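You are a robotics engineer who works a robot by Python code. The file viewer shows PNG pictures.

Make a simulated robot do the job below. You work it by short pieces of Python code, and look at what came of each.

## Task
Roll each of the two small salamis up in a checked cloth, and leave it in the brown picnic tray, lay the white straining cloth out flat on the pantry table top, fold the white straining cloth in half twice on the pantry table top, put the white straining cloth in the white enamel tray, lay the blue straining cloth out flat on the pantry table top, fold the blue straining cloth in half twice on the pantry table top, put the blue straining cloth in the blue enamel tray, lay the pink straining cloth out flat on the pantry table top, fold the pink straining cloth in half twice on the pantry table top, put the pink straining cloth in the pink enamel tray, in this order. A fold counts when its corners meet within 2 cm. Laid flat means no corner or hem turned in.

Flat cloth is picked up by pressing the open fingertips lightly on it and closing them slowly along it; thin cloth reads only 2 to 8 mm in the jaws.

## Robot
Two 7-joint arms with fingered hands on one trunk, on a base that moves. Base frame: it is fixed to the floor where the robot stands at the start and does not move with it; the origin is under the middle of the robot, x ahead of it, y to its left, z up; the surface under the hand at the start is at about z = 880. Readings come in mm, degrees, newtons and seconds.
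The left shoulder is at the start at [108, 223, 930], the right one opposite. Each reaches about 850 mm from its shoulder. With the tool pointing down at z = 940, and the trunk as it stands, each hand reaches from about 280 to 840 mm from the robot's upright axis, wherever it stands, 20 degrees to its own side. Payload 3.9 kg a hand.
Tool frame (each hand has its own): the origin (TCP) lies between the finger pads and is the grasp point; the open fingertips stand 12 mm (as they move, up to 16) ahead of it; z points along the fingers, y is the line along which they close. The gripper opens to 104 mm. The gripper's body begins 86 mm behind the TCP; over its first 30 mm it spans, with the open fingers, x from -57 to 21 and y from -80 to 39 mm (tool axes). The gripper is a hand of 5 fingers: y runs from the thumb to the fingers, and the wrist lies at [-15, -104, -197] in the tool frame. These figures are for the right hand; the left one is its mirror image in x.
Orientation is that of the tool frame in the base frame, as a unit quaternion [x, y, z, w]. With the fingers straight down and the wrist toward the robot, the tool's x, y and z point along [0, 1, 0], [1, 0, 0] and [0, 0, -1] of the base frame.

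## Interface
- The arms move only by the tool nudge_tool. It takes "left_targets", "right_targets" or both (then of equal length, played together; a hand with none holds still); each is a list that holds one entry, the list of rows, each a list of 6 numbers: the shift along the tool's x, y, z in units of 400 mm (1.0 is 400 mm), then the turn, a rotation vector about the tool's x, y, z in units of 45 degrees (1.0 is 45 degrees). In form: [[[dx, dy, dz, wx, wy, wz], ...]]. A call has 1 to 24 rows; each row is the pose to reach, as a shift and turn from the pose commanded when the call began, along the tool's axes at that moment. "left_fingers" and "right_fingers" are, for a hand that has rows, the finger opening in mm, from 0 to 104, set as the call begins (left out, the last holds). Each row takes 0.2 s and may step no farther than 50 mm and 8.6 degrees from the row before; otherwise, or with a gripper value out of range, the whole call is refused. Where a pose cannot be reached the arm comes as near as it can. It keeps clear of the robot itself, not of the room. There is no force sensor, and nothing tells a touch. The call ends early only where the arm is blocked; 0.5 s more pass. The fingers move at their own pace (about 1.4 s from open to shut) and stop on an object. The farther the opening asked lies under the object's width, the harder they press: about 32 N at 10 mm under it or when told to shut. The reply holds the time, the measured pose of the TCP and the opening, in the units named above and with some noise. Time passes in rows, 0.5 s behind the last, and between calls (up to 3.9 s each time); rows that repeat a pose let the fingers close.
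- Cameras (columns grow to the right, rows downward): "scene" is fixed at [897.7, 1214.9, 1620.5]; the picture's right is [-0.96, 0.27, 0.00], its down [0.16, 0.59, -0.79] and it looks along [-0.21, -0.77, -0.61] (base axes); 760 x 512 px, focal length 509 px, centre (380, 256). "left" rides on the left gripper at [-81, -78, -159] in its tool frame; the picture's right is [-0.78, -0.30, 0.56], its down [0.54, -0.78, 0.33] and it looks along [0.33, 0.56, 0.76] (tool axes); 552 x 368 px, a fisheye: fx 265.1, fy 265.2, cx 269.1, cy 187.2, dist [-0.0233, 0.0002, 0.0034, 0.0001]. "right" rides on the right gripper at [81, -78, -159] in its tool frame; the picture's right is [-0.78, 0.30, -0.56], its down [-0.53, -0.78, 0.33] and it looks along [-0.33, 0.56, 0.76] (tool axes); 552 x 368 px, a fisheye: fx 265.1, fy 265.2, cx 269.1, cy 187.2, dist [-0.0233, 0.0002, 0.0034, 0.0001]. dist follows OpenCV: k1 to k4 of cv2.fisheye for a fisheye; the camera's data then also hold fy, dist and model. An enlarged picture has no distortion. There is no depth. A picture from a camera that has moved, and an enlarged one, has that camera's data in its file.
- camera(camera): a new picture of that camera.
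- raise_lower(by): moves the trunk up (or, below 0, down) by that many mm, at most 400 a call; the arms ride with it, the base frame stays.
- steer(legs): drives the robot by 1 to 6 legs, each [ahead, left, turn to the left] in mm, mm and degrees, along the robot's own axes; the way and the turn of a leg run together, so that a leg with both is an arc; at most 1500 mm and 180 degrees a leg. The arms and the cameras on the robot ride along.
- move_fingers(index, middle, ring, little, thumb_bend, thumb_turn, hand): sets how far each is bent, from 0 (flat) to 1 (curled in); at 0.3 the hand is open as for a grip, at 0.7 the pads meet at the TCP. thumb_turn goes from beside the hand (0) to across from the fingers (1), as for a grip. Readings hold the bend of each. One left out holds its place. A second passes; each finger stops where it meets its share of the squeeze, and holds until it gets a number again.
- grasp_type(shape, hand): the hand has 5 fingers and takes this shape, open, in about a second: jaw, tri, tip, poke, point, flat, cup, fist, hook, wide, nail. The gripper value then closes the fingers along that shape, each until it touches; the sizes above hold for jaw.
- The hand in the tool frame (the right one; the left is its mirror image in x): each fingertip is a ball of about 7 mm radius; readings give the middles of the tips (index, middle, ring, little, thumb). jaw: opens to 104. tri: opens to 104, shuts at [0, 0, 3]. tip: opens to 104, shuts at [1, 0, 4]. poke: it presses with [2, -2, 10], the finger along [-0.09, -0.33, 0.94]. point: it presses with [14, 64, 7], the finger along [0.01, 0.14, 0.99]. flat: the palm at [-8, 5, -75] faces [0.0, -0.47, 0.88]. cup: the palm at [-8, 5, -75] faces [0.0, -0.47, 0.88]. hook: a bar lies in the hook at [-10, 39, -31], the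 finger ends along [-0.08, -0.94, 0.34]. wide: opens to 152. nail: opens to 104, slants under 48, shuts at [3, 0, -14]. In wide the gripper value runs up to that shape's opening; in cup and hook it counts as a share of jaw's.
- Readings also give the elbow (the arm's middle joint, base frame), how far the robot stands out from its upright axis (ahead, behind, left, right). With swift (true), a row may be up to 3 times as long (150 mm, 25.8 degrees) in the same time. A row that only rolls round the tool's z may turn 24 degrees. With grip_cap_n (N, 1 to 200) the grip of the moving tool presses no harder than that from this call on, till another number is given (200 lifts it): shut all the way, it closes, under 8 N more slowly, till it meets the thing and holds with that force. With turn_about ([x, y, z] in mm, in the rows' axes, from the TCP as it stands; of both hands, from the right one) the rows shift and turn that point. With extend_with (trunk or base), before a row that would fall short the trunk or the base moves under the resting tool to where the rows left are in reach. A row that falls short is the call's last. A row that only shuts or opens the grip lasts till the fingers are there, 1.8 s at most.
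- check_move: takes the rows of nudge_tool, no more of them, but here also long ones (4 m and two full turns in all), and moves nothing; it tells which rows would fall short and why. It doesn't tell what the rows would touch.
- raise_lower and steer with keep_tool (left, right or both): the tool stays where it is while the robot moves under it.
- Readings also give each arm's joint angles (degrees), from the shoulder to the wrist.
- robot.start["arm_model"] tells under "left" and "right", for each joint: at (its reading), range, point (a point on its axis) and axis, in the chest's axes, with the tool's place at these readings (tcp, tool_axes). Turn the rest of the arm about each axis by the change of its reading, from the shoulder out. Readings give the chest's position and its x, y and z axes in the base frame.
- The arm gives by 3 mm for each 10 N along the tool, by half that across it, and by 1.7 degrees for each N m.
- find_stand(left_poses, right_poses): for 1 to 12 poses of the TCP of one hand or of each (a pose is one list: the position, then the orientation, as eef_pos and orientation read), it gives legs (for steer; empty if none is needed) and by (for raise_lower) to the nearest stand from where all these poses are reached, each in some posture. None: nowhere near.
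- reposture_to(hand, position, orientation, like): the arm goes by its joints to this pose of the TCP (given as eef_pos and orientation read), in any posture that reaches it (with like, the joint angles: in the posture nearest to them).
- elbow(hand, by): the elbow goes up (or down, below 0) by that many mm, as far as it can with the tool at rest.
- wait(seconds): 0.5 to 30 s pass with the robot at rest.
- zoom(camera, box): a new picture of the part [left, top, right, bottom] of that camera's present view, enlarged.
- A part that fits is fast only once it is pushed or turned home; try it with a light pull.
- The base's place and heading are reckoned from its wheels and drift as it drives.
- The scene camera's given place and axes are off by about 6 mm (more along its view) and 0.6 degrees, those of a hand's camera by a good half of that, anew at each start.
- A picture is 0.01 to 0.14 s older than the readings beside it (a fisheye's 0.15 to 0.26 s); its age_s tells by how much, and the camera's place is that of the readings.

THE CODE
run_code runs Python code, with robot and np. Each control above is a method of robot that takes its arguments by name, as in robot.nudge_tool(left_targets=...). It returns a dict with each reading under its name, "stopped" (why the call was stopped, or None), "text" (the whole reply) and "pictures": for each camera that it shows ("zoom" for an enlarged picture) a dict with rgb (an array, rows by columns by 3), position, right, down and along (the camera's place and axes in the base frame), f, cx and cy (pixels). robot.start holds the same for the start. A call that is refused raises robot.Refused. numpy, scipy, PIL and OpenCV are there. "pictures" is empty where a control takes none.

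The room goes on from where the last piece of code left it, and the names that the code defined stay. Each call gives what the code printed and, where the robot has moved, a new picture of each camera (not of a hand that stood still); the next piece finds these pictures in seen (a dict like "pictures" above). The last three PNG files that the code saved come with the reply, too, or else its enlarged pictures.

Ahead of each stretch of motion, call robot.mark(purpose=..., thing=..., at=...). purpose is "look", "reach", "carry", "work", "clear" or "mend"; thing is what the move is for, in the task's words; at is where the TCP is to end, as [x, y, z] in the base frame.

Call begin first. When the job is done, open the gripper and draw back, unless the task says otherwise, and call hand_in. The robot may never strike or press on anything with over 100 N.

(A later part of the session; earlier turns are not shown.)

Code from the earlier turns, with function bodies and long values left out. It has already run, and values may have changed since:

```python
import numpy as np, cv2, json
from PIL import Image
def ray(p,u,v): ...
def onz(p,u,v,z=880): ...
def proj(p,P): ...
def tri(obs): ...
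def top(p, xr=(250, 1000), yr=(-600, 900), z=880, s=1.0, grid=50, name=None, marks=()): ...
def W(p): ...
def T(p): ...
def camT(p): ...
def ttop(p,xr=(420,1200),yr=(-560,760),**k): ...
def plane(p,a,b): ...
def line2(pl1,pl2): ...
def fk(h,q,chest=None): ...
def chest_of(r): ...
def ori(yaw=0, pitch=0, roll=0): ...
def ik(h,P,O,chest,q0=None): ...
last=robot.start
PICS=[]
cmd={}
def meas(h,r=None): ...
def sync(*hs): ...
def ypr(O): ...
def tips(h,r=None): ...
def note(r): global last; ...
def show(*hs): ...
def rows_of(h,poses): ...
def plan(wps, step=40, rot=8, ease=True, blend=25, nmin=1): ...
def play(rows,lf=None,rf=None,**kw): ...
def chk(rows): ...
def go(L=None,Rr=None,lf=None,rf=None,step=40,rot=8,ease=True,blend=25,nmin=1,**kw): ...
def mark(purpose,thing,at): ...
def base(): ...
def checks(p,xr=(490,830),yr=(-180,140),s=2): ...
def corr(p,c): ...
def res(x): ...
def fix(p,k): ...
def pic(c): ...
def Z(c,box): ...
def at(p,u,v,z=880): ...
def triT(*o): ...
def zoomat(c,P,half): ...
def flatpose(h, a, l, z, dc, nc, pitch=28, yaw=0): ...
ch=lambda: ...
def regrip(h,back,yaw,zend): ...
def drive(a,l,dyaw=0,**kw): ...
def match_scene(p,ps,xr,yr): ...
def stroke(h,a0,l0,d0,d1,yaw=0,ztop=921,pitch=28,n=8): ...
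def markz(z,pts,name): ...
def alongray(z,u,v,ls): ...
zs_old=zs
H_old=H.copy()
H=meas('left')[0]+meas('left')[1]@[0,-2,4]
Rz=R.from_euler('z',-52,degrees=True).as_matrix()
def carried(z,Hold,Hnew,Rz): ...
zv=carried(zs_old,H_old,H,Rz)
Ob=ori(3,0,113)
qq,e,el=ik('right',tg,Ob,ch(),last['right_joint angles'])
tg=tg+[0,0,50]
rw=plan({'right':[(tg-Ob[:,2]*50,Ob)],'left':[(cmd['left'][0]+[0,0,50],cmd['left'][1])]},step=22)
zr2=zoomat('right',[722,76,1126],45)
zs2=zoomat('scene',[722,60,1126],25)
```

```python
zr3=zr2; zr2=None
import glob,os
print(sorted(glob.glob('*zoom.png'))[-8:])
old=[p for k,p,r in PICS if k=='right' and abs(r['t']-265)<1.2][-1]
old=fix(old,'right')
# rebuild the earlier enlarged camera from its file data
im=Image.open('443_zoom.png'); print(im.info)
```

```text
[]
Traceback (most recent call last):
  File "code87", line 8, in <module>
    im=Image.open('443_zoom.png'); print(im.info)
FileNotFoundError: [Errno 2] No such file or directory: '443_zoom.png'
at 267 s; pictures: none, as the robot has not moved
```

```python
now=pic('right'); zz=Z('right',[160,225,225,290])
Bn=np.stack([now['right'],now['down'],now['along']],1); Bo=np.stack([old['right'],old['down'],old['along']],1); M=Bo@np.linalg.inv(Bn)
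zo=dict(zz); zo['position']=old['position']+[0,0,49.6]
for a in ('right','down','along'): zo[a]=M@zz[a]
print('outer',triT((zo,365,387),(zr3,280,254)))
print('inner',triT((zo,310,378),(zr3,242,277)))
print('lobe',triT((zo,360,255),(zr3,302,224)))
print('fold',triT((zo,238,225),(zr3,93,45)))
print('edge',triT((zo,266,285),(zr3,166,158)),triT((zo,300,305),(zr3,215,185)))
z4=zoomat('right',[722,80,1130],20)
```

```text
outer (array([ 721.1,   73.4, 1127.1]), [0.2, 0.2])
inner (array([ 719.6,   88.3, 1131.2]), [0.3, 0.3])
lobe (array([ 742.4,  125. , 1123.9]), [0.1, 0.1])
fold (array([ 731.1,   44.9, 1161.7]), [0.2, 0.2])
edge (array([ 727.7,   70.6, 1148.5]), [0.3, 0.3]) (array([ 728.1,   77. , 1140.6]), [0.8, 0.8])
at 267 s; pictures: 455_zoom.png, 457_zoom.png
```

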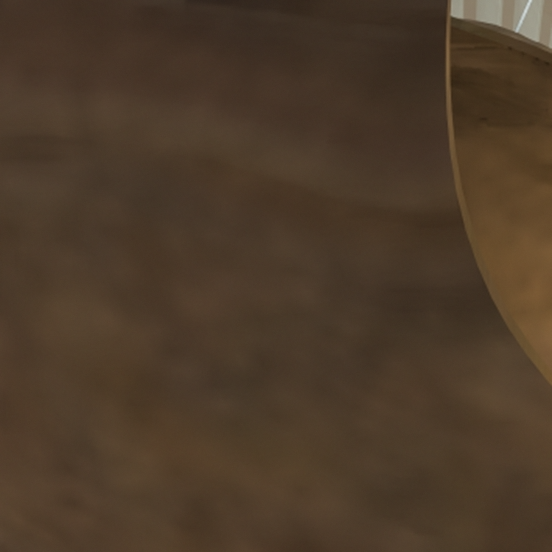

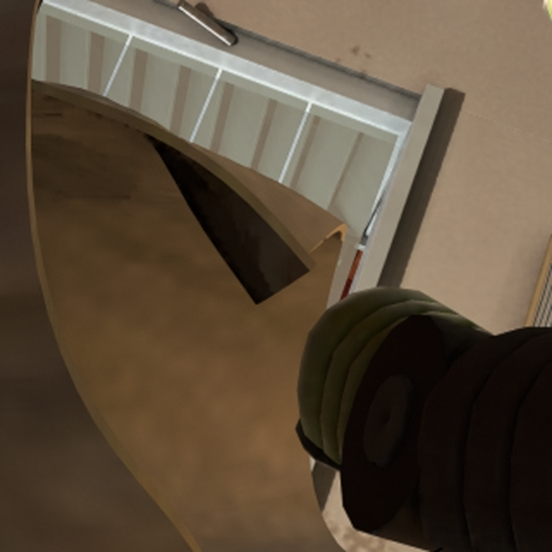

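```python
go(Rr=[([729,82,1136],Ob)],step=18); show('right')
go(Rr=[cmd['right']],rf=0,nmin=2,grip_cap_n=15); print(last['right_fingertips'],last['right_gripper_width'])
zr=zoomat('right',meas('right')[0],50); zs=zoomat('scene',meas('right')[0]+[0,0,20],28)
```

```text
right P [ 724.5   79.2 1135.6] ypr [-175.3 -178.9   67. ] err [-4.5 -2.8 -0.4] w 31.5 elb [ 424. -312.  967.] q [35, 26, -44, 102, 137, -6, 12]
[[6.9, 5.5, 4.9], [-11.4, 2.6, 4.9], [-28.3, -0.1, 1.8], [-43.2, 1.9, -11.9], [-1.1, -5.2, 4.8]] 0.0
at 272 s; pictures: scene, right, 461_zoom.png, 463_zoom.png
```

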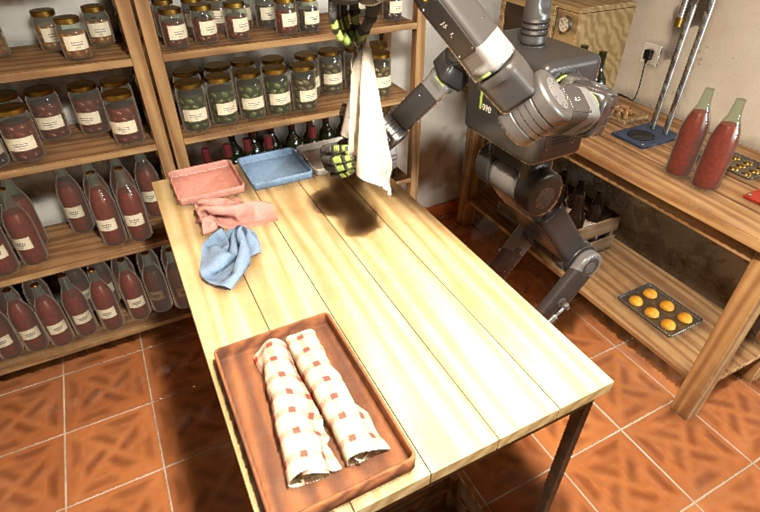

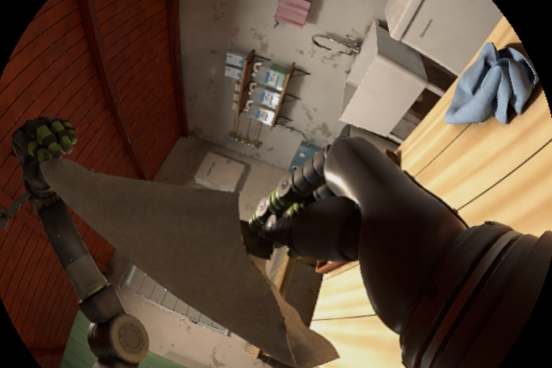

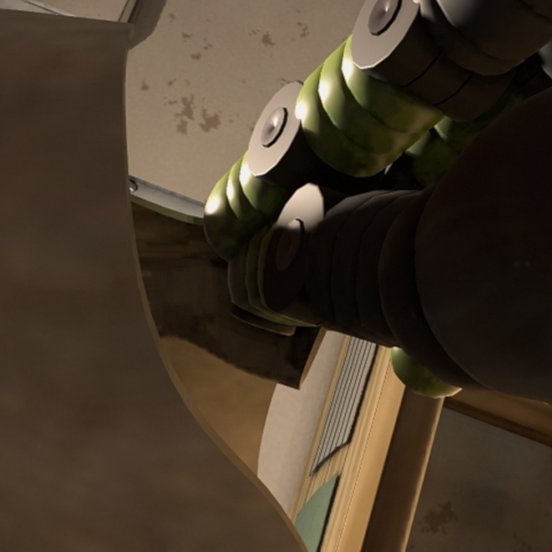

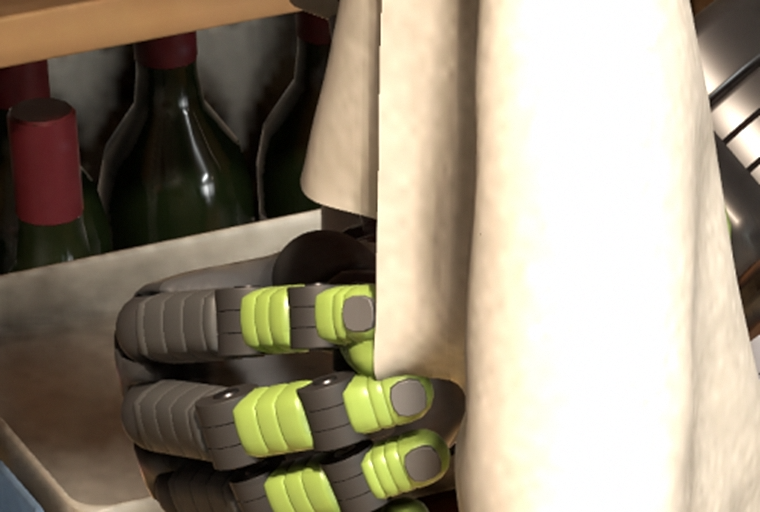

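```python
mark('work','lay the white straining cloth out flat',[790,-70,1230])
go(Rr=[([780,55,1160],ori(3,0,100))],L=[([735,135,1365],ori(-55,20,-10))],step=16); show(); print(last['right_fingertips'])
zr=zoomat('right',meas('right')[0],70); zs=zoomat('scene',meas('right')[0]+[0,0,60],60)
```

```text
left P [ 733.1  132.1 1362.9] ypr [-54.8  20.   -9.7] err [-1.9 -2.9 -2.1] w 0.0 elb [ 511.  438. 1296.] q [106, 35, -56, 77, 106, -78, 2]
right P [ 776.8   52.6 1159. ] ypr [-174.  -177.8   80.3] err [-3.2 -2.4 -1. ] w 0.0 elb [ 481. -365. 1073.] q [58, 37, -61, 96, 139, -6, 23]
[[7.7, 4.0, 4.1], [-12.0, 1.4, 3.9], [-28.0, -1.1, 0.5], [-43.2, 1.9, -11.9], [-0.9, 7.1, 0.2]]
at 276 s; pictures: scene, right, left, 467_zoom.png, 469_zoom.png
```

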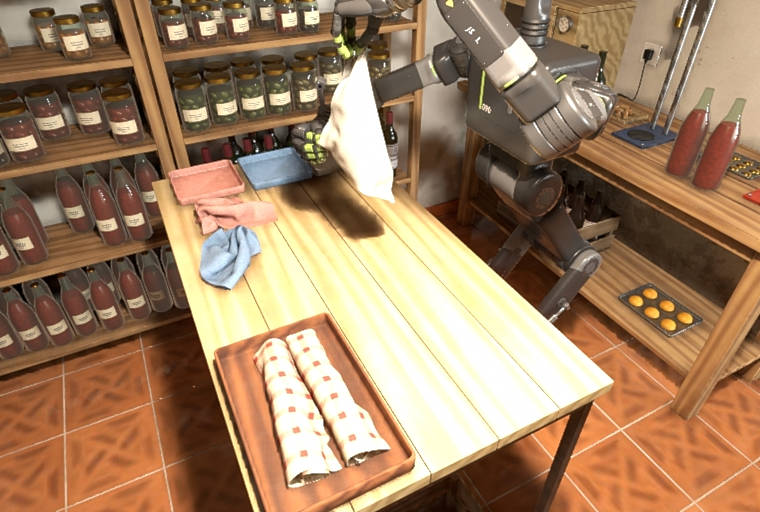

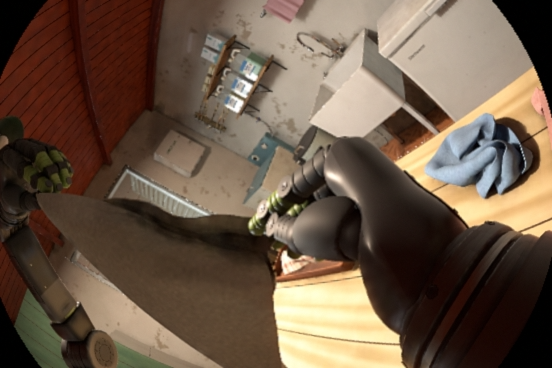

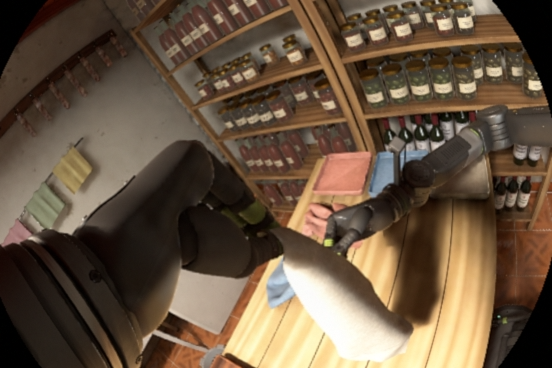

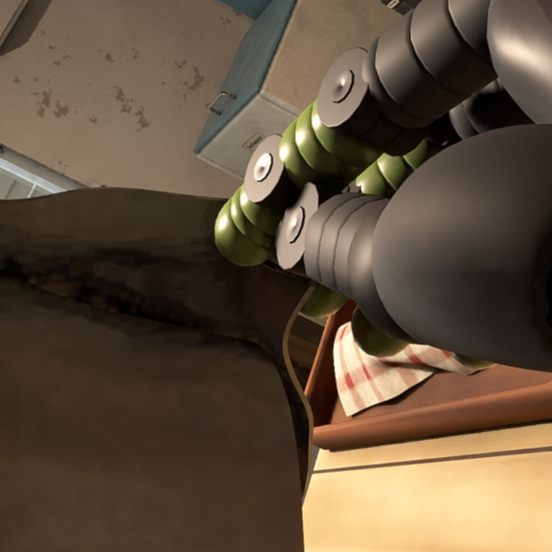

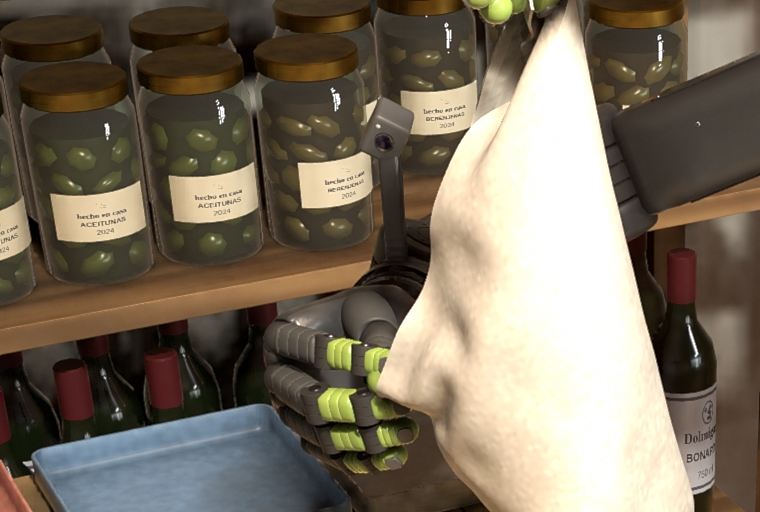

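```python
Lw=[([755,160,1320],ori(-35,20,-8)),([770,168,1240],ori(-15,22,-8))]
Rw=[([790,-15,1185],ori(8,8,65)),([772,-62,1240],ori(12,20,25))]
rw=plan({'left':Lw,'right':Rw},step=22,rot=6,blend=20); print(chk(rw)); print([round(np.linalg.norm(a[0]-b[0])) for a,b in zip(rw['left'],rw['right'])])
play(rw); show(); print(last['left_fingertips'],last['right_fingertips'])
zs=zoomat('scene',[770,50,1110],90)
```

```text
every row is in reach
left fingertips at the last pose, as now bent (base frame): [[726.0, 312.0, 1237.0], [722.0, 325.0, 1233.0], [721.0, 342.0, 1234.0], [720.0, 358.0, 1244.0], [714.0, 315.0, 1232.0]]
right fingertips at the last pose, as now bent (base frame): [[768.0, 99.0, 1240.0], [775.0, 83.0, 1231.0], [777.0, 67.0, 1226.0], [784.0, 49.0, 1232.0], [776.0, 92.0, 1242.0]]
[222, 218, 216, 216, 218, 221, 220, 216, 214, 214, 217, 221, 227, 230]
left P [ 770.   164.  1238.5] ypr [-14.9  22.1  -7.7] err [-0.  -4.  -1.5] w 0.0 elb [ 481.  489. 1260.] q [102, 46, -72, 108, 64, -69, 55]
right P [ 769.8  -65.5 1238.7] ypr [12.3 19.7 24.9] err [-2.2 -3.5 -1.3] w 0.0 elb [ 389. -347. 1451.] q [154, 32, -146, 106, 96, -15, 75]
[[-1.4, 5.3, 4.6], [11.8, 0.1, 3.9], [28.3, -0.8, 0.1], [41.4, 1.9, -12.3], [-0.4, -8.6, 2.7]] [[7.1, 2.1, 4.4], [-11.4, -3.0, -0.5], [-27.4, 2.3, 2.1], [-41.1, 5.5, -11.9], [-1.6, 8.3, -1.8]]
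at 283 s; pictures: scene, right, left, 474_zoom.png
```

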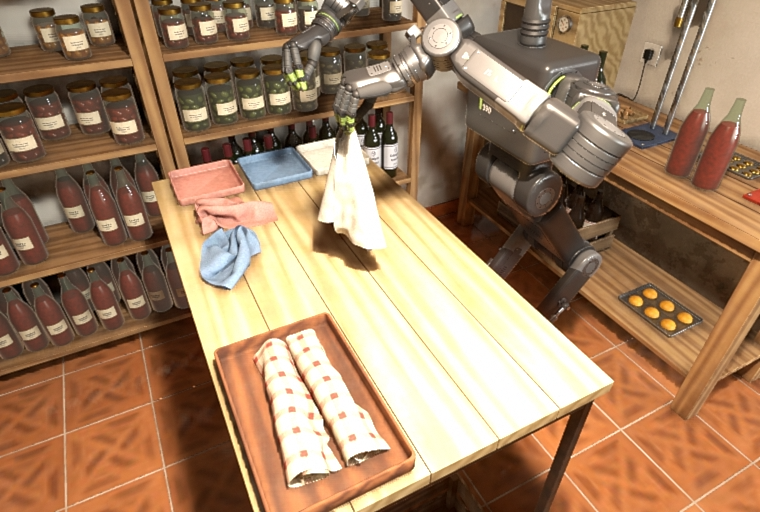

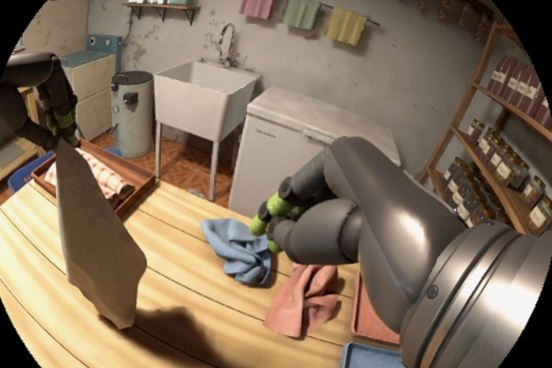

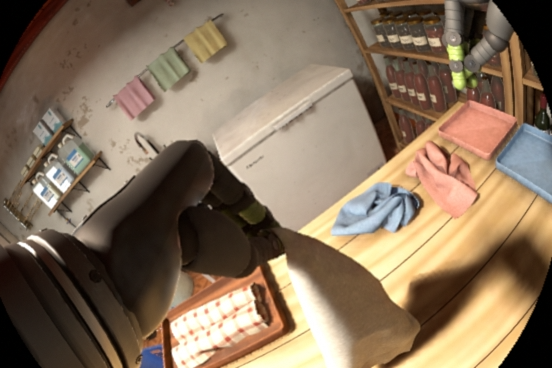

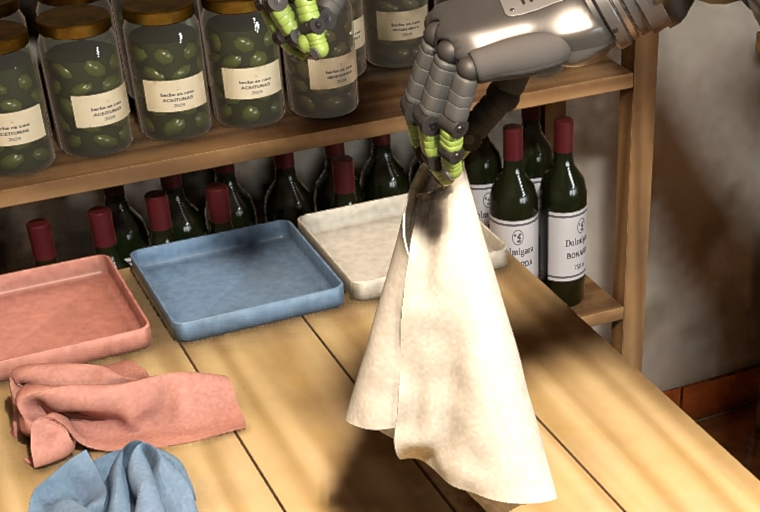

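```python
mark('mend','second corner of the white straining cloth',[755,120,1140])
sh=np.array([25,30,0.])
Lw=[([755,152,1320],ori(-45,20,-12)),(np.array([715,110,1380])+sh,ori(-72,20,-12))]
Rw=[([775,-20,1170],ori(8,8,70)),(np.array([731,20,1112])+sh,Ob)]
rw=plan({'left':Lw,'right':Rw},step=28,rot=7,blend=20); print(chk(rw)); play(rw,rf=34); show()
note(robot.wait(seconds=1.0))
zr=zoomat('right',np.array([722,76,1126])+sh,45); zs=zoomat('scene',np.array([722,60,1126])+sh,25); print(proj(camT(zr),np.array([721.1,73.4,1127.1])+sh).round(),proj(camT(zr),np.array([719.6,88.3,1131.2])+sh).round(),proj(camT(zr),np.array([731.1,44.9,1161.7])+sh).round(),tips('right').round())
```

```text
every row is in reach
left fingertips at the last pose, as now bent (base frame): [[697.0, 274.0, 1376.0], [705.0, 284.0, 1372.0], [719.0, 295.0, 1372.0], [733.0, 304.0, 1381.0], [692.0, 285.0, 1372.0]]
right fingertips at the last pose, as now bent (base frame): [[731.0, 198.0, 1119.0], [724.0, 199.0, 1101.0], [728.0, 208.0, 1086.0], [732.0, 203.0, 1068.0], [736.0, 197.0, 1110.0]]
left P [ 739.   136.4 1377.8] ypr [-71.9  19.6 -11.5] err [-1.  -3.6 -2.2] w 0.0 elb [ 527.  393. 1313.] q [108, 26, -53, 56, 117, -90, -19]
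right P [ 752.7   47.7 1111.1] ypr [-175.4 -178.9   67.2] err [-3.3 -2.3 -0.9] w 31.7 elb [ 409. -291.  947.] q [30, 21, -33, 95, 128, -19, 16]
[283. 253.] [251. 274.] [108.  62.] [[ 777.   51. 1118.]
 [ 776.   57. 1102.]
 [ 776.   61. 1086.]
 [ 779.   53. 1068.]
 [ 728.   50. 1112.]]
at 290 s; pictures: scene, right, left, 480_zoom.png, 482_zoom.png
```

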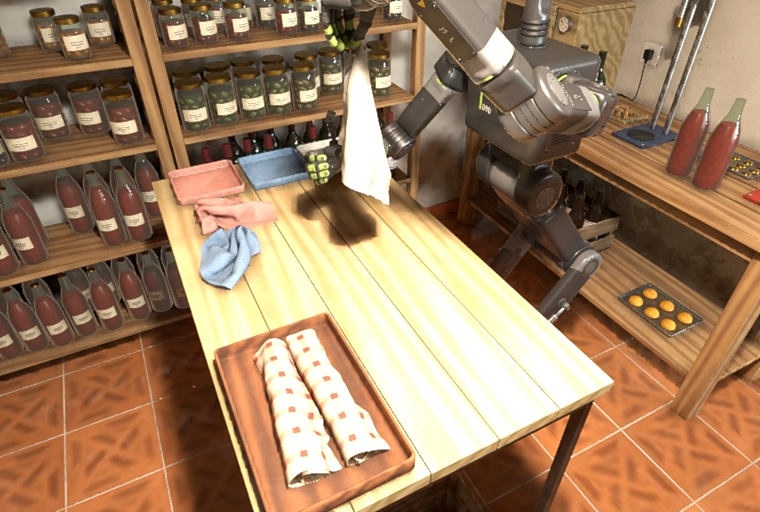

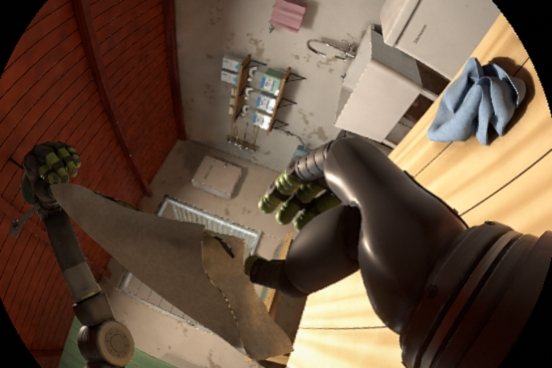

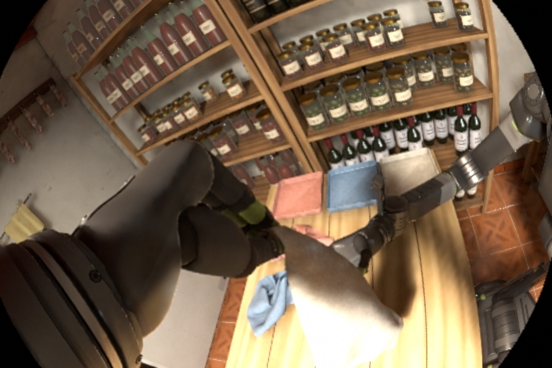

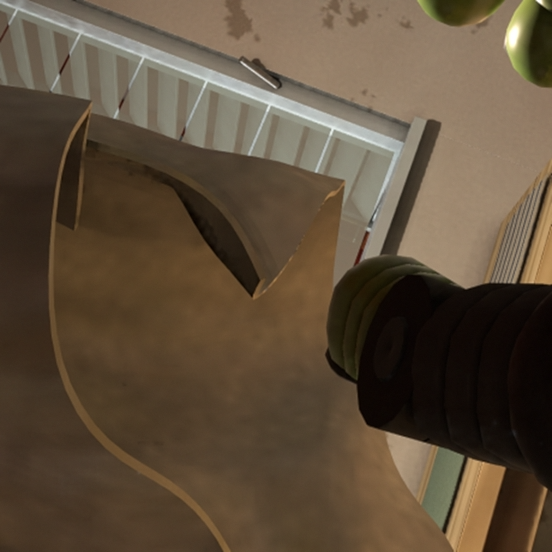

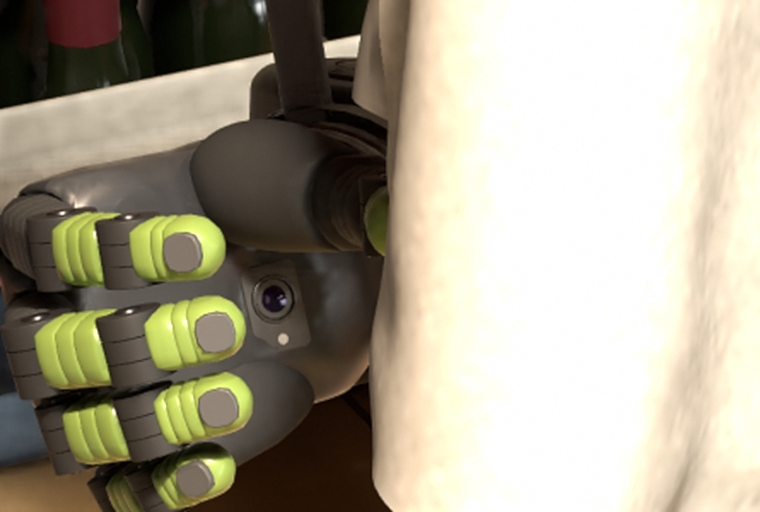

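```python
zrA=zoomat('right',np.array([722,76,1126])+sh,45)
go(Rr=[(np.array([724,48,1126])+sh,Ob)],step=18); show('right')
zrB=zoomat('right',np.array([722,76,1126])+sh,45)
```

```text
right P [ 744.8   75.  1125.3] ypr [-175.7 -179.2   67.2] err [-4.2 -3.  -0.7] w 31.7 elb [ 418. -287.  954.] q [32, 21, -38, 97, 126, -13, 20]
at 292 s; pictures: scene, right, 485_zoom.png, 488_zoom.png
```

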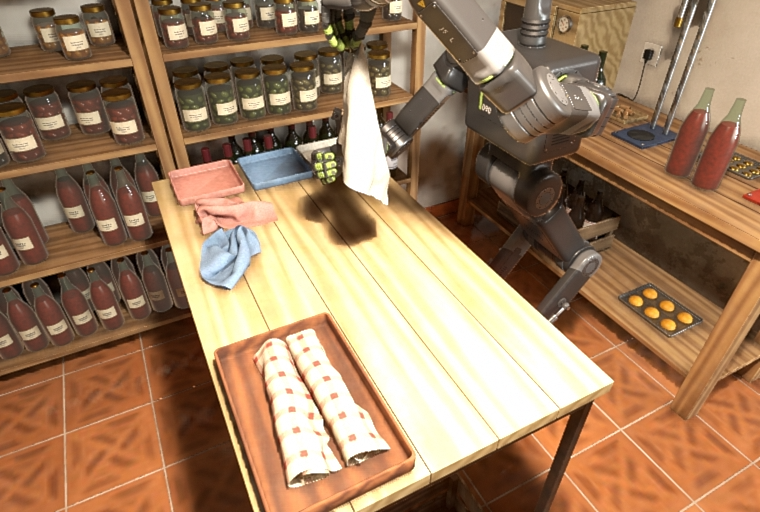

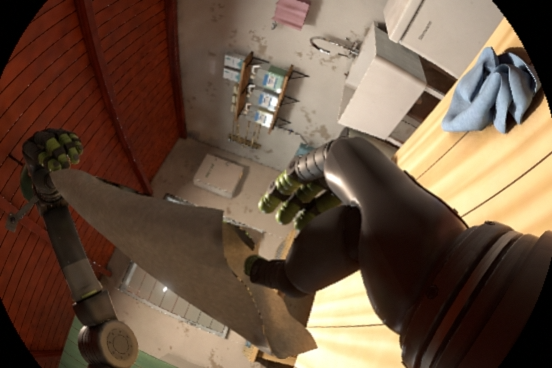

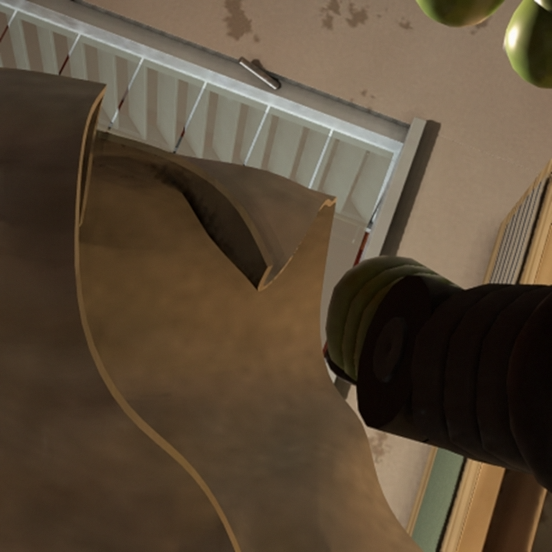

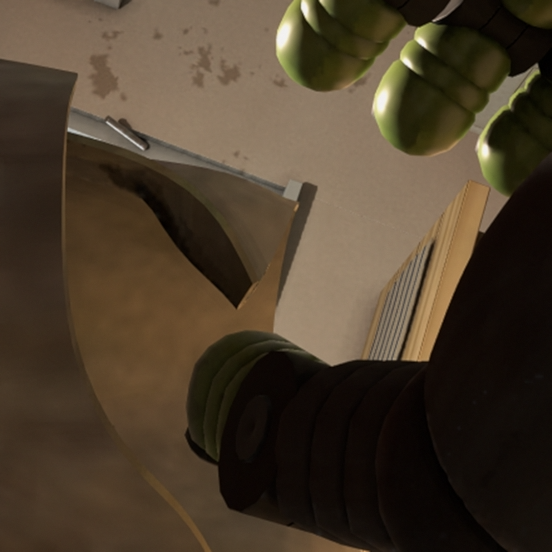

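```python
print('tip',triT((zrA,272,265),(zrB,255,286)),'kink',triT((zrA,260,290),(zrB,238,307)),'lobe',triT((zrA,334,203),(zrB,297,205)),'fold',triT((zrA,105,85),(zrB,76,74)))
H=meas('left')[0]+meas('left')[1]@[0,-2,4]
for X in alongray(zrB,255,286,range(90,135,8)): print(X.round(),round(np.linalg.norm(X-H)),proj(camT(zrA),X).round())
```

```text
tip (array([ 747.7,  122.7, 1127.9]), [0.7, 0.7]) kink (array([ 744.3,  126.5, 1128.7]), [0.1, 0.1]) lobe (array([ 772. ,  151.2, 1122.9]), [1.2, 1.2]) fold (array([ 759.1,   96. , 1163.8]), [0.5, 0.5])
[ 737.   90. 1129.] 249 [258. 282.]
[ 740.   98. 1129.] 248 [262. 280.]
[ 742.  106. 1128.] 247 [267. 277.]
[ 745.  114. 1128.] 246 [271. 275.]
[ 747.  122. 1127.] 246 [275. 273.]
[ 749.  130. 1127.] 246 [278. 272.]
at 292 s; pictures: none, as the robot has not moved
```

```python
zs=zoomat('scene',[750,100,1140],20); markz(zs,tips('right'),'t1.png')
for X in alongray(zrB,76,74,range(70,110,8)): print(X.round(),proj(camT(zs),X).round())
```

```text
[ 748.   70. 1160.] [311.  69.]
[ 752.   78. 1161.] [312.  86.]
[ 755.   86. 1162.] [312. 103.]
[ 758.   94. 1163.] [313. 120.]
[ 761.  102. 1164.] [314. 137.]
at 292 s; pictures: t1.png
```

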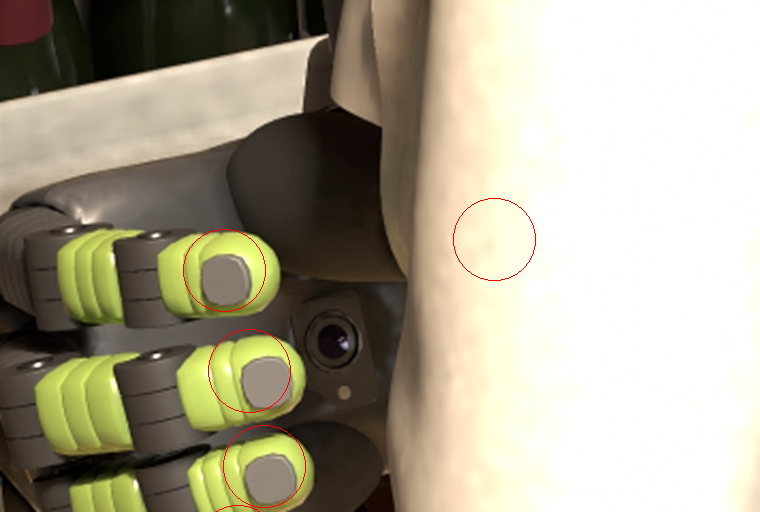

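```python
go(Rr=[([754,124,1141],Ob)],step=16); show('right')
go(Rr=[cmd['right']],rf=0,nmin=2,grip_cap_n=12); print(last['right_fingertips'],last['right_gripper_width'])
mark('work','lay the white straining cloth out flat',[790,-70,1230])
go(Rr=[([800,85,1168],ori(3,0,100))],L=[([745,150,1365],ori(-55,20,-10))],step=16); show(); print(last['right_fingertips'])
zr=zoomat('right',meas('right')[0],70); zs=zoomat('scene',meas('right')[0]+[0,0,30],40)
```

```text
right P [ 750.4  121.1 1140.1] ypr [-175.8 -179.2   67.1] err [-3.6 -2.9 -0.9] w 31.7 elb [ 448. -267.  970.] q [38, 18, -45, 95, 123, -6, 23]
[[7.0, 3.2, 4.7], [-10.6, 1.7, 5.7], [-27.9, -0.4, 0.7], [-42.2, 4.7, -12.4], [-0.2, -9.0, 3.6]] 0.0
left P [ 743.5  146.3 1363. ] ypr [-55.3  19.8  -9.8] err [-1.5 -3.7 -2. ] w 0.0 elb [ 509.  441. 1302.] q [108, 36, -58, 74, 109, -78, -2]
right P [ 796.3   82.7 1165.8] ypr [-174.5 -178.    79.9] err [-3.7 -2.3 -2.2] w 0.0 elb [ 499. -337. 1074.] q [61, 31, -62, 91, 126, -6, 35]
[[9.0, 1.7, 3.5], [-9.5, 0.6, 4.7], [-27.9, -0.4, 0.7], [-42.8, 2.0, -12.1], [-0.2, -7.9, 4.0]]
at 298 s; pictures: scene, right, left, 496_zoom.png, 498_zoom.png
```

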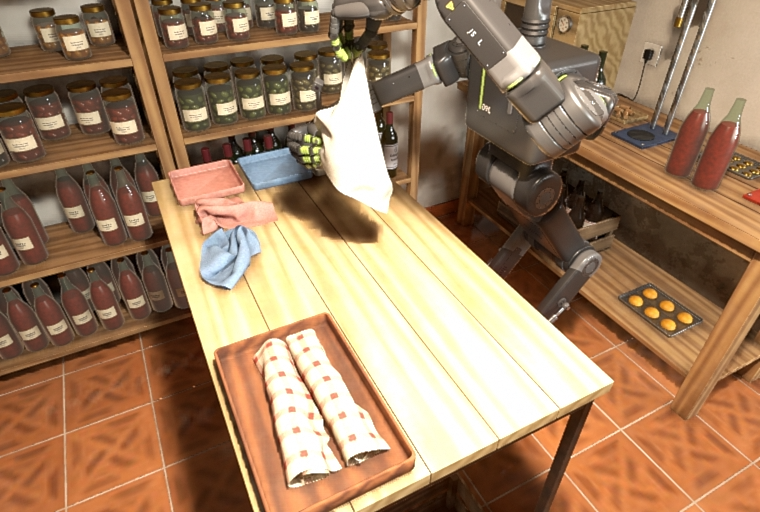

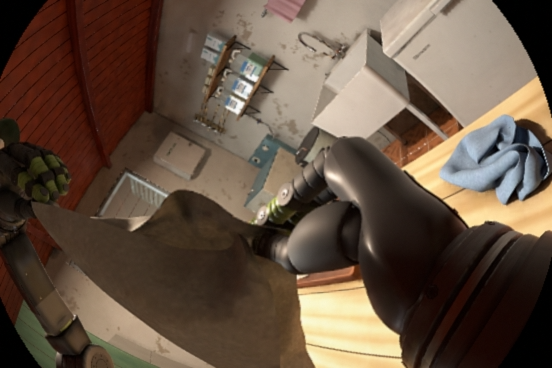

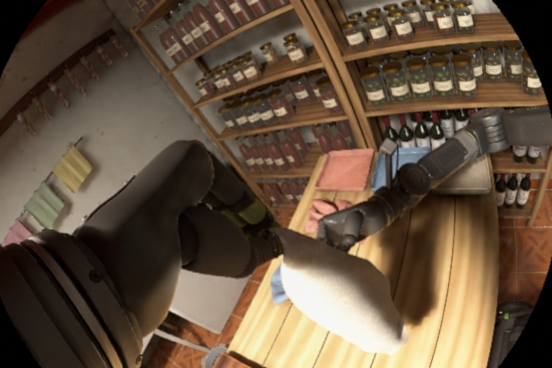

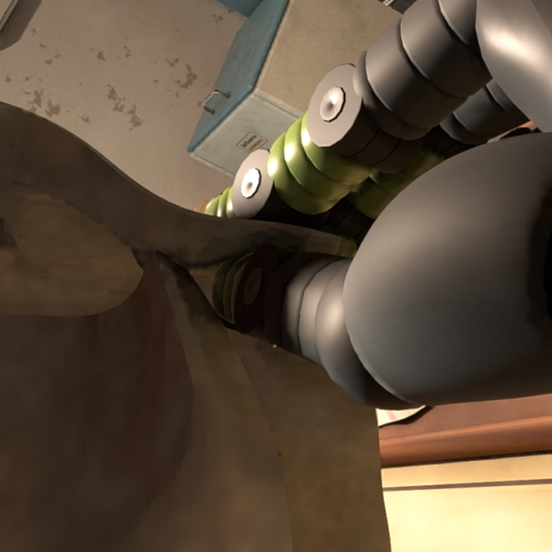

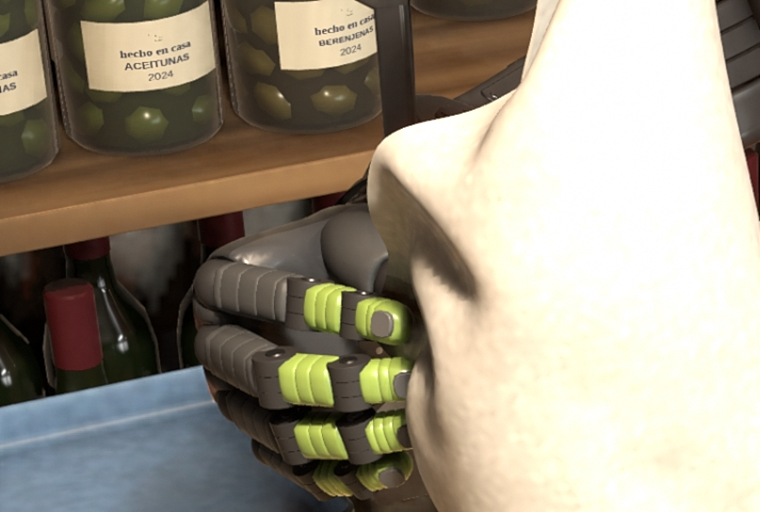

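```python
Lw=[([765,165,1320],ori(-35,20,-8)),([790,162,1240],ori(-15,20,-5))]
Rw=[([805,0,1190],ori(8,8,65)),([792,-58,1240],ori(12,20,22))]
rw=plan({'left':Lw,'right':Rw},step=22,rot=6,blend=20); print(chk(rw)); print([round(np.linalg.norm(a[0]-b[0])) for a,b in zip(rw['left'],rw['right'])])
play(rw); show(); print(last['left_fingertips'],last['right_fingertips'])
zs=zoomat('scene',[790,50,1110],90)
```

```text
every row is in reach
left fingertips at the last pose, as now bent (base frame): [[747.0, 310.0, 1236.0], [743.0, 323.0, 1234.0], [742.0, 341.0, 1236.0], [741.0, 356.0, 1247.0], [736.0, 313.0, 1233.0]]
right fingertips at the last pose, as now bent (base frame): [[785.0, 107.0, 1239.0], [792.0, 92.0, 1231.0], [797.0, 75.0, 1228.0], [803.0, 57.0, 1234.0], [780.0, 98.0, 1233.0]]
[212, 208, 206, 206, 207, 210, 210, 208, 205, 204, 205, 207, 212, 217, 220]
left P [ 789.3  158.7 1238.2] ypr [-14.9  20.   -4.8] err [-0.7 -3.3 -1.8] w 0.0 elb [ 491.  470. 1275.] q [105, 42, -76, 102, 66, -69, 52]
right P [ 790.3  -59.2 1238.5] ypr [12.4 19.7 21.9] err [-1.7 -1.2 -1.5] w 0.0 elb [ 419. -362. 1421.] q [144, 36, -134, 102, 90, -26, 72]
[[-1.4, 5.3, 4.6], [11.8, 0.1, 3.9], [28.3, -0.8, 0.1], [41.4, 1.9, -12.3], [0.2, -7.9, 2.9]] [[9.0, 1.7, 3.5], [-10.5, -0.9, 4.2], [-27.9, -0.4, 0.7], [-42.8, 2.0, -12.1], [-0.2, -7.9, 4.0]]
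at 303 s; pictures: scene, right, left, 503_zoom.png
```

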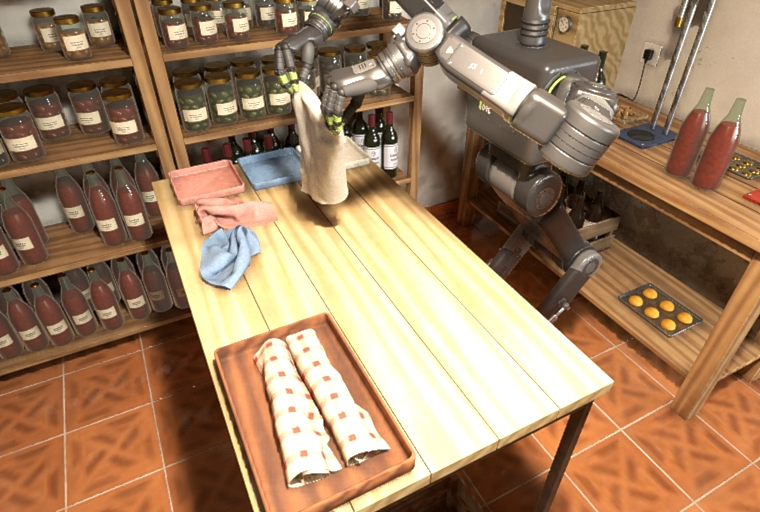

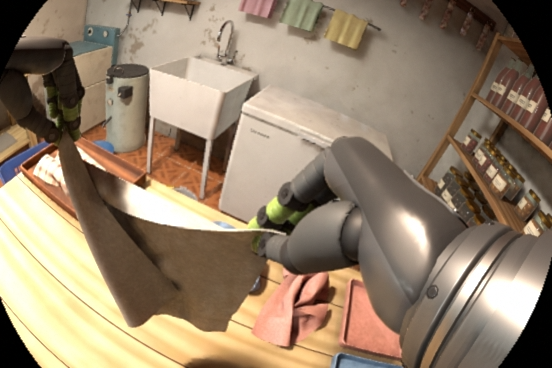

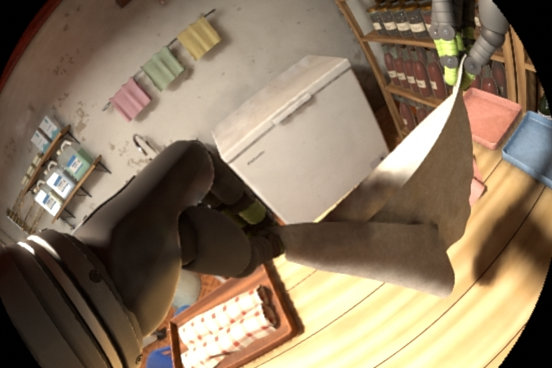

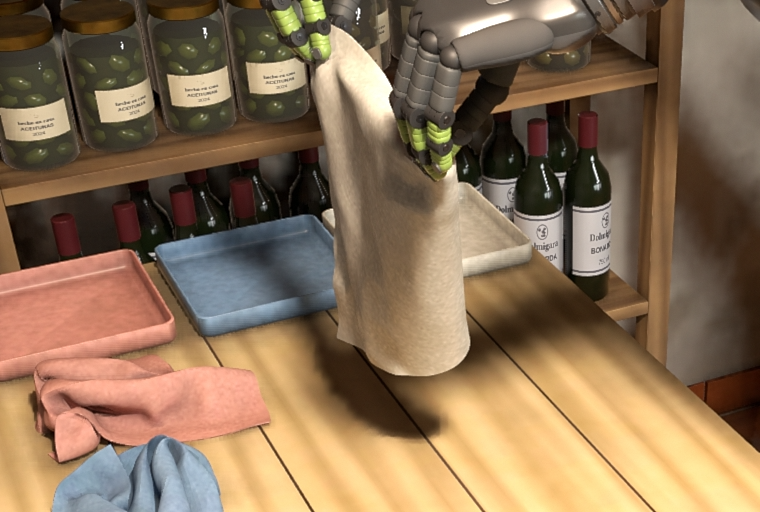

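```python
rw=plan({'left':[([770,168,1235],ori(-5,80,0))],'right':[([772,-62,1235],ori(12,12,18))]},step=22,rot=6); print(chk(rw)); play(rw); show()
note(robot.wait(seconds=1.0))
zs=zoomat('scene',[770,50,1110],90); zr=zoomat('right',[770,60,1120],130)
```

```text
every row is in reach
left fingertips at the last pose, as now bent (base frame): [[725.0, 313.0, 1237.0], [723.0, 326.0, 1233.0], [717.0, 343.0, 1232.0], [704.0, 355.0, 1237.0], [722.0, 315.0, 1225.0]]
right fingertips at the last pose, as now bent (base frame): [[766.0, 99.0, 1233.0], [772.0, 83.0, 1227.0], [779.0, 66.0, 1225.0], [786.0, 49.0, 1233.0], [761.0, 89.0, 1229.0]]
left P [ 768.3  165.  1231.7] ypr [-5.  80.2  0.6] err [-1.7 -3.  -3.3] w 0.0 elb [ 475.  489. 1151.] q [75, 47, -82, 126, -38, -73, 94]
right P [ 770.1  -65.8 1233.9] ypr [12.4 11.4 18. ] err [-1.9 -3.8 -1.1] w 0.0 elb [ 431. -374. 1400.] q [139, 39, -123, 99, 100, -40, 56]
at 308 s; pictures: scene, right, left, 509_zoom.png, 511_zoom.png
```

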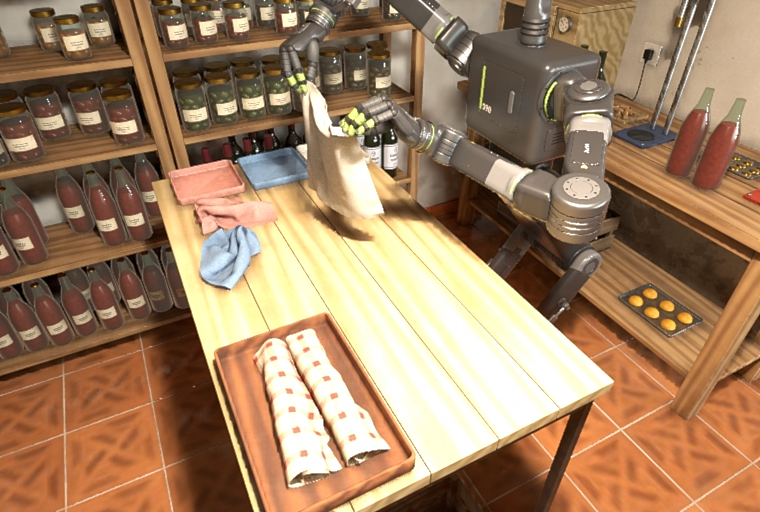

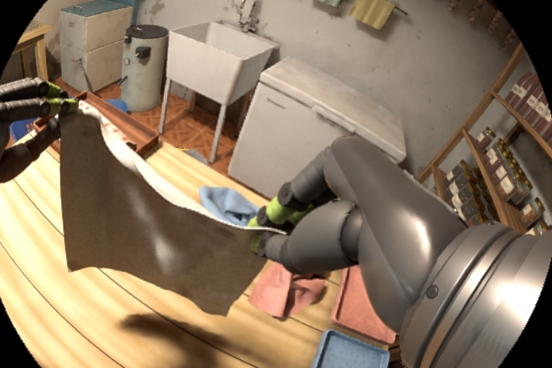

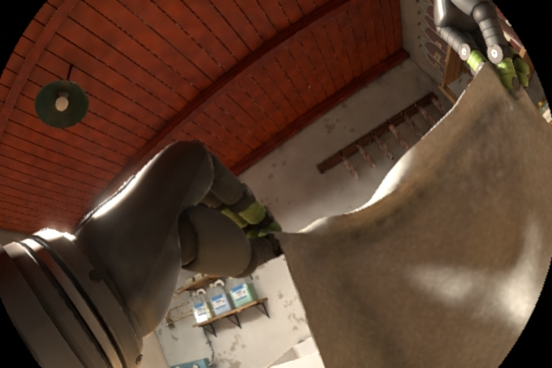

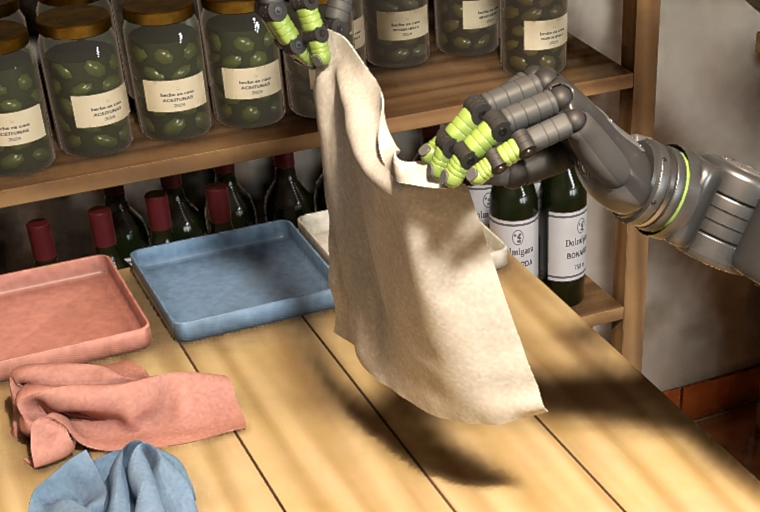

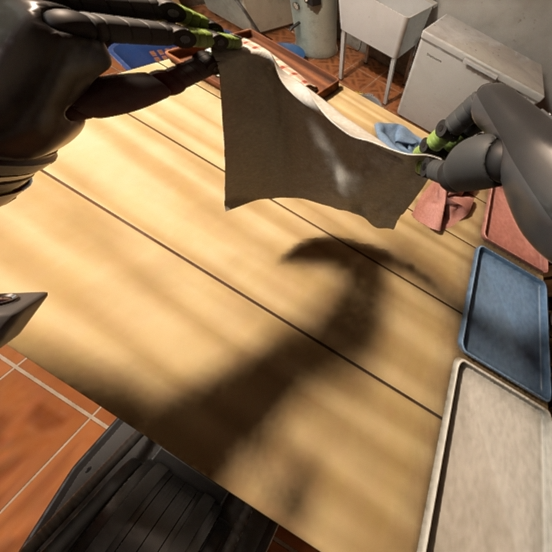

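```python
BL,e1=triT((zs,548,412),(zr,226,209)); BR,e2=triT((zs,335,335),(zr,393,228)); print(BL,e1,BR,e2,np.linalg.norm(BL-BR).round(),np.linalg.norm(BL-meas('left')[0]).round(),np.linalg.norm(BR-meas('right')[0]).round())
cmd['left']=(cmd['left'][0]+[-1,-2.5,-2],cmd['left'][1]); cmd['right']=(cmd['right'][0]+[-2,-2,-1],cmd['right'][1])
path=[(600,1185,80,-35,12,25),(615,1130,75,-38,10,25),(710,1022,62,-40,0,20),(800,937,50,-40,-12,12),(840,908,45,-40,-18,10)]
Lw=[([a+4,202,z],ori(yl,pl_,0)) for a,z,pl_,yl,pr_,yr in path]; Rw=[([a,-34,z],ori(yr,pr_,18)) for a,z,pl_,yl,pr_,yr in path]
rw=plan({'left':Lw,'right':Rw},step=28,rot=6,blend=20); print(len(rw['left']),chk(rw))
```

```text
[675.7 149.9 998. ] [0.0, 0.0] [773.8 -84.7 974.7] [5.0, 5.0] 255.0 252.0 260.0
21 left hand would fall short: row 6 (row 6: joint 4 at its end (1 is at the shoulder); short by 10.0 mm and 1.0 degrees; another posture of the arm reaches the last pose; with extend_with the robot looks for a place from which the rows are in reach)
left fingertips at the last pose, as now bent (base frame): [[792.0, 363.0, 909.0], [795.0, 377.0, 905.0], [800.0, 393.0, 908.0], [802.0, 408.0, 919.0], [785.0, 368.0, 900.0]]
right fingertips at the last pose, as now bent (base frame): [[825.0, 142.0, 906.0], [831.0, 125.0, 901.0], [839.0, 109.0, 898.0], [851.0, 95.0, 905.0], [821.0, 130.0, 907.0]]
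at 308 s; pictures: scene
```

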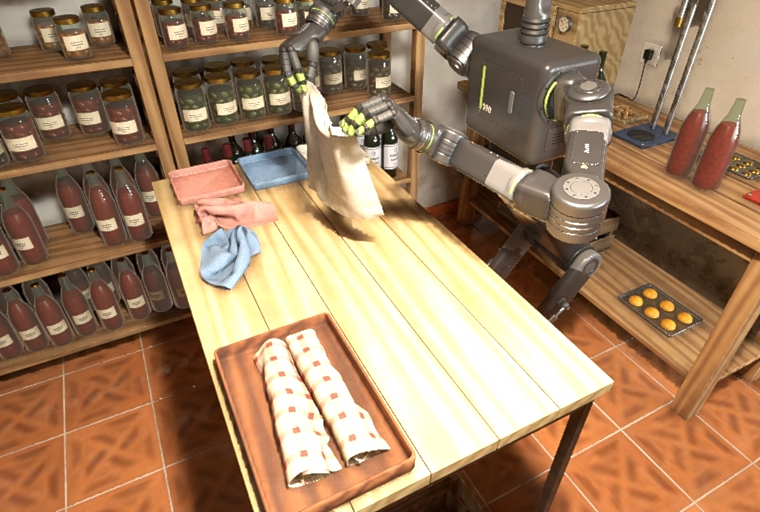

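```python
path=[(595,45,1185,75,-42,12,25),(608,38,1130,72,-44,10,25),(705,20,1022,60,-42,0,20),(800,8,937,50,-40,-12,12),(845,4,908,45,-40,-18,10)]
Lw=[([a+da,204,z],ori(yl,pl_,0)) for a,da,z,pl_,yl,pr_,yr in path]; Rw=[([a,-32,z],ori(yr,pr_,16)) for a,da,z,pl_,yl,pr_,yr in path]
rw=plan({'left':Lw,'right':Rw},step=28,rot=6,blend=20); t=chk(rw); print(len(rw['left']),t[:200])
if t.startswith('every'):
    mark('work','lay the white straining cloth out flat',[845,-32,908])
    play(rw); show()
    zs=zoomat('scene',[740,85,890],75); ttop(pic('scene'),xr=(500,950),yr=(-150,320),z=881,s=1.6,name='t1.png'); Image.fromarray(zs['rgb']).save('t2.png')
```

```text
22 every row is in reach
left fingertips at the last pose, as now bent (base frame): [[796.0, 366.0, 909.0], [799.0, 379.0, 905.0], [805.0, 396.0, 908.0], [806.0, 411.0, 919.0], [789.0, 371.0, 900.0]]
ri
left P [850.2 204.3 909.3] ypr [-39.7  45.2   0.4] err [1.2 0.3 1.3] w 0.0 elb [ 419.  470. 1022.] q [40, 41, -50, 78, -43, 14, 96]
right P [843.2 -32.2 908.5] ypr [ 10.9 -18.2  15.8] err [-1.8 -0.2  0.5] w 0.0 elb [ 561. -258. 1203.] q [91, 16, -112, 52, 113, -49, 21]
at 315 s; pictures: scene, right, left, t1.png, t2.png
```

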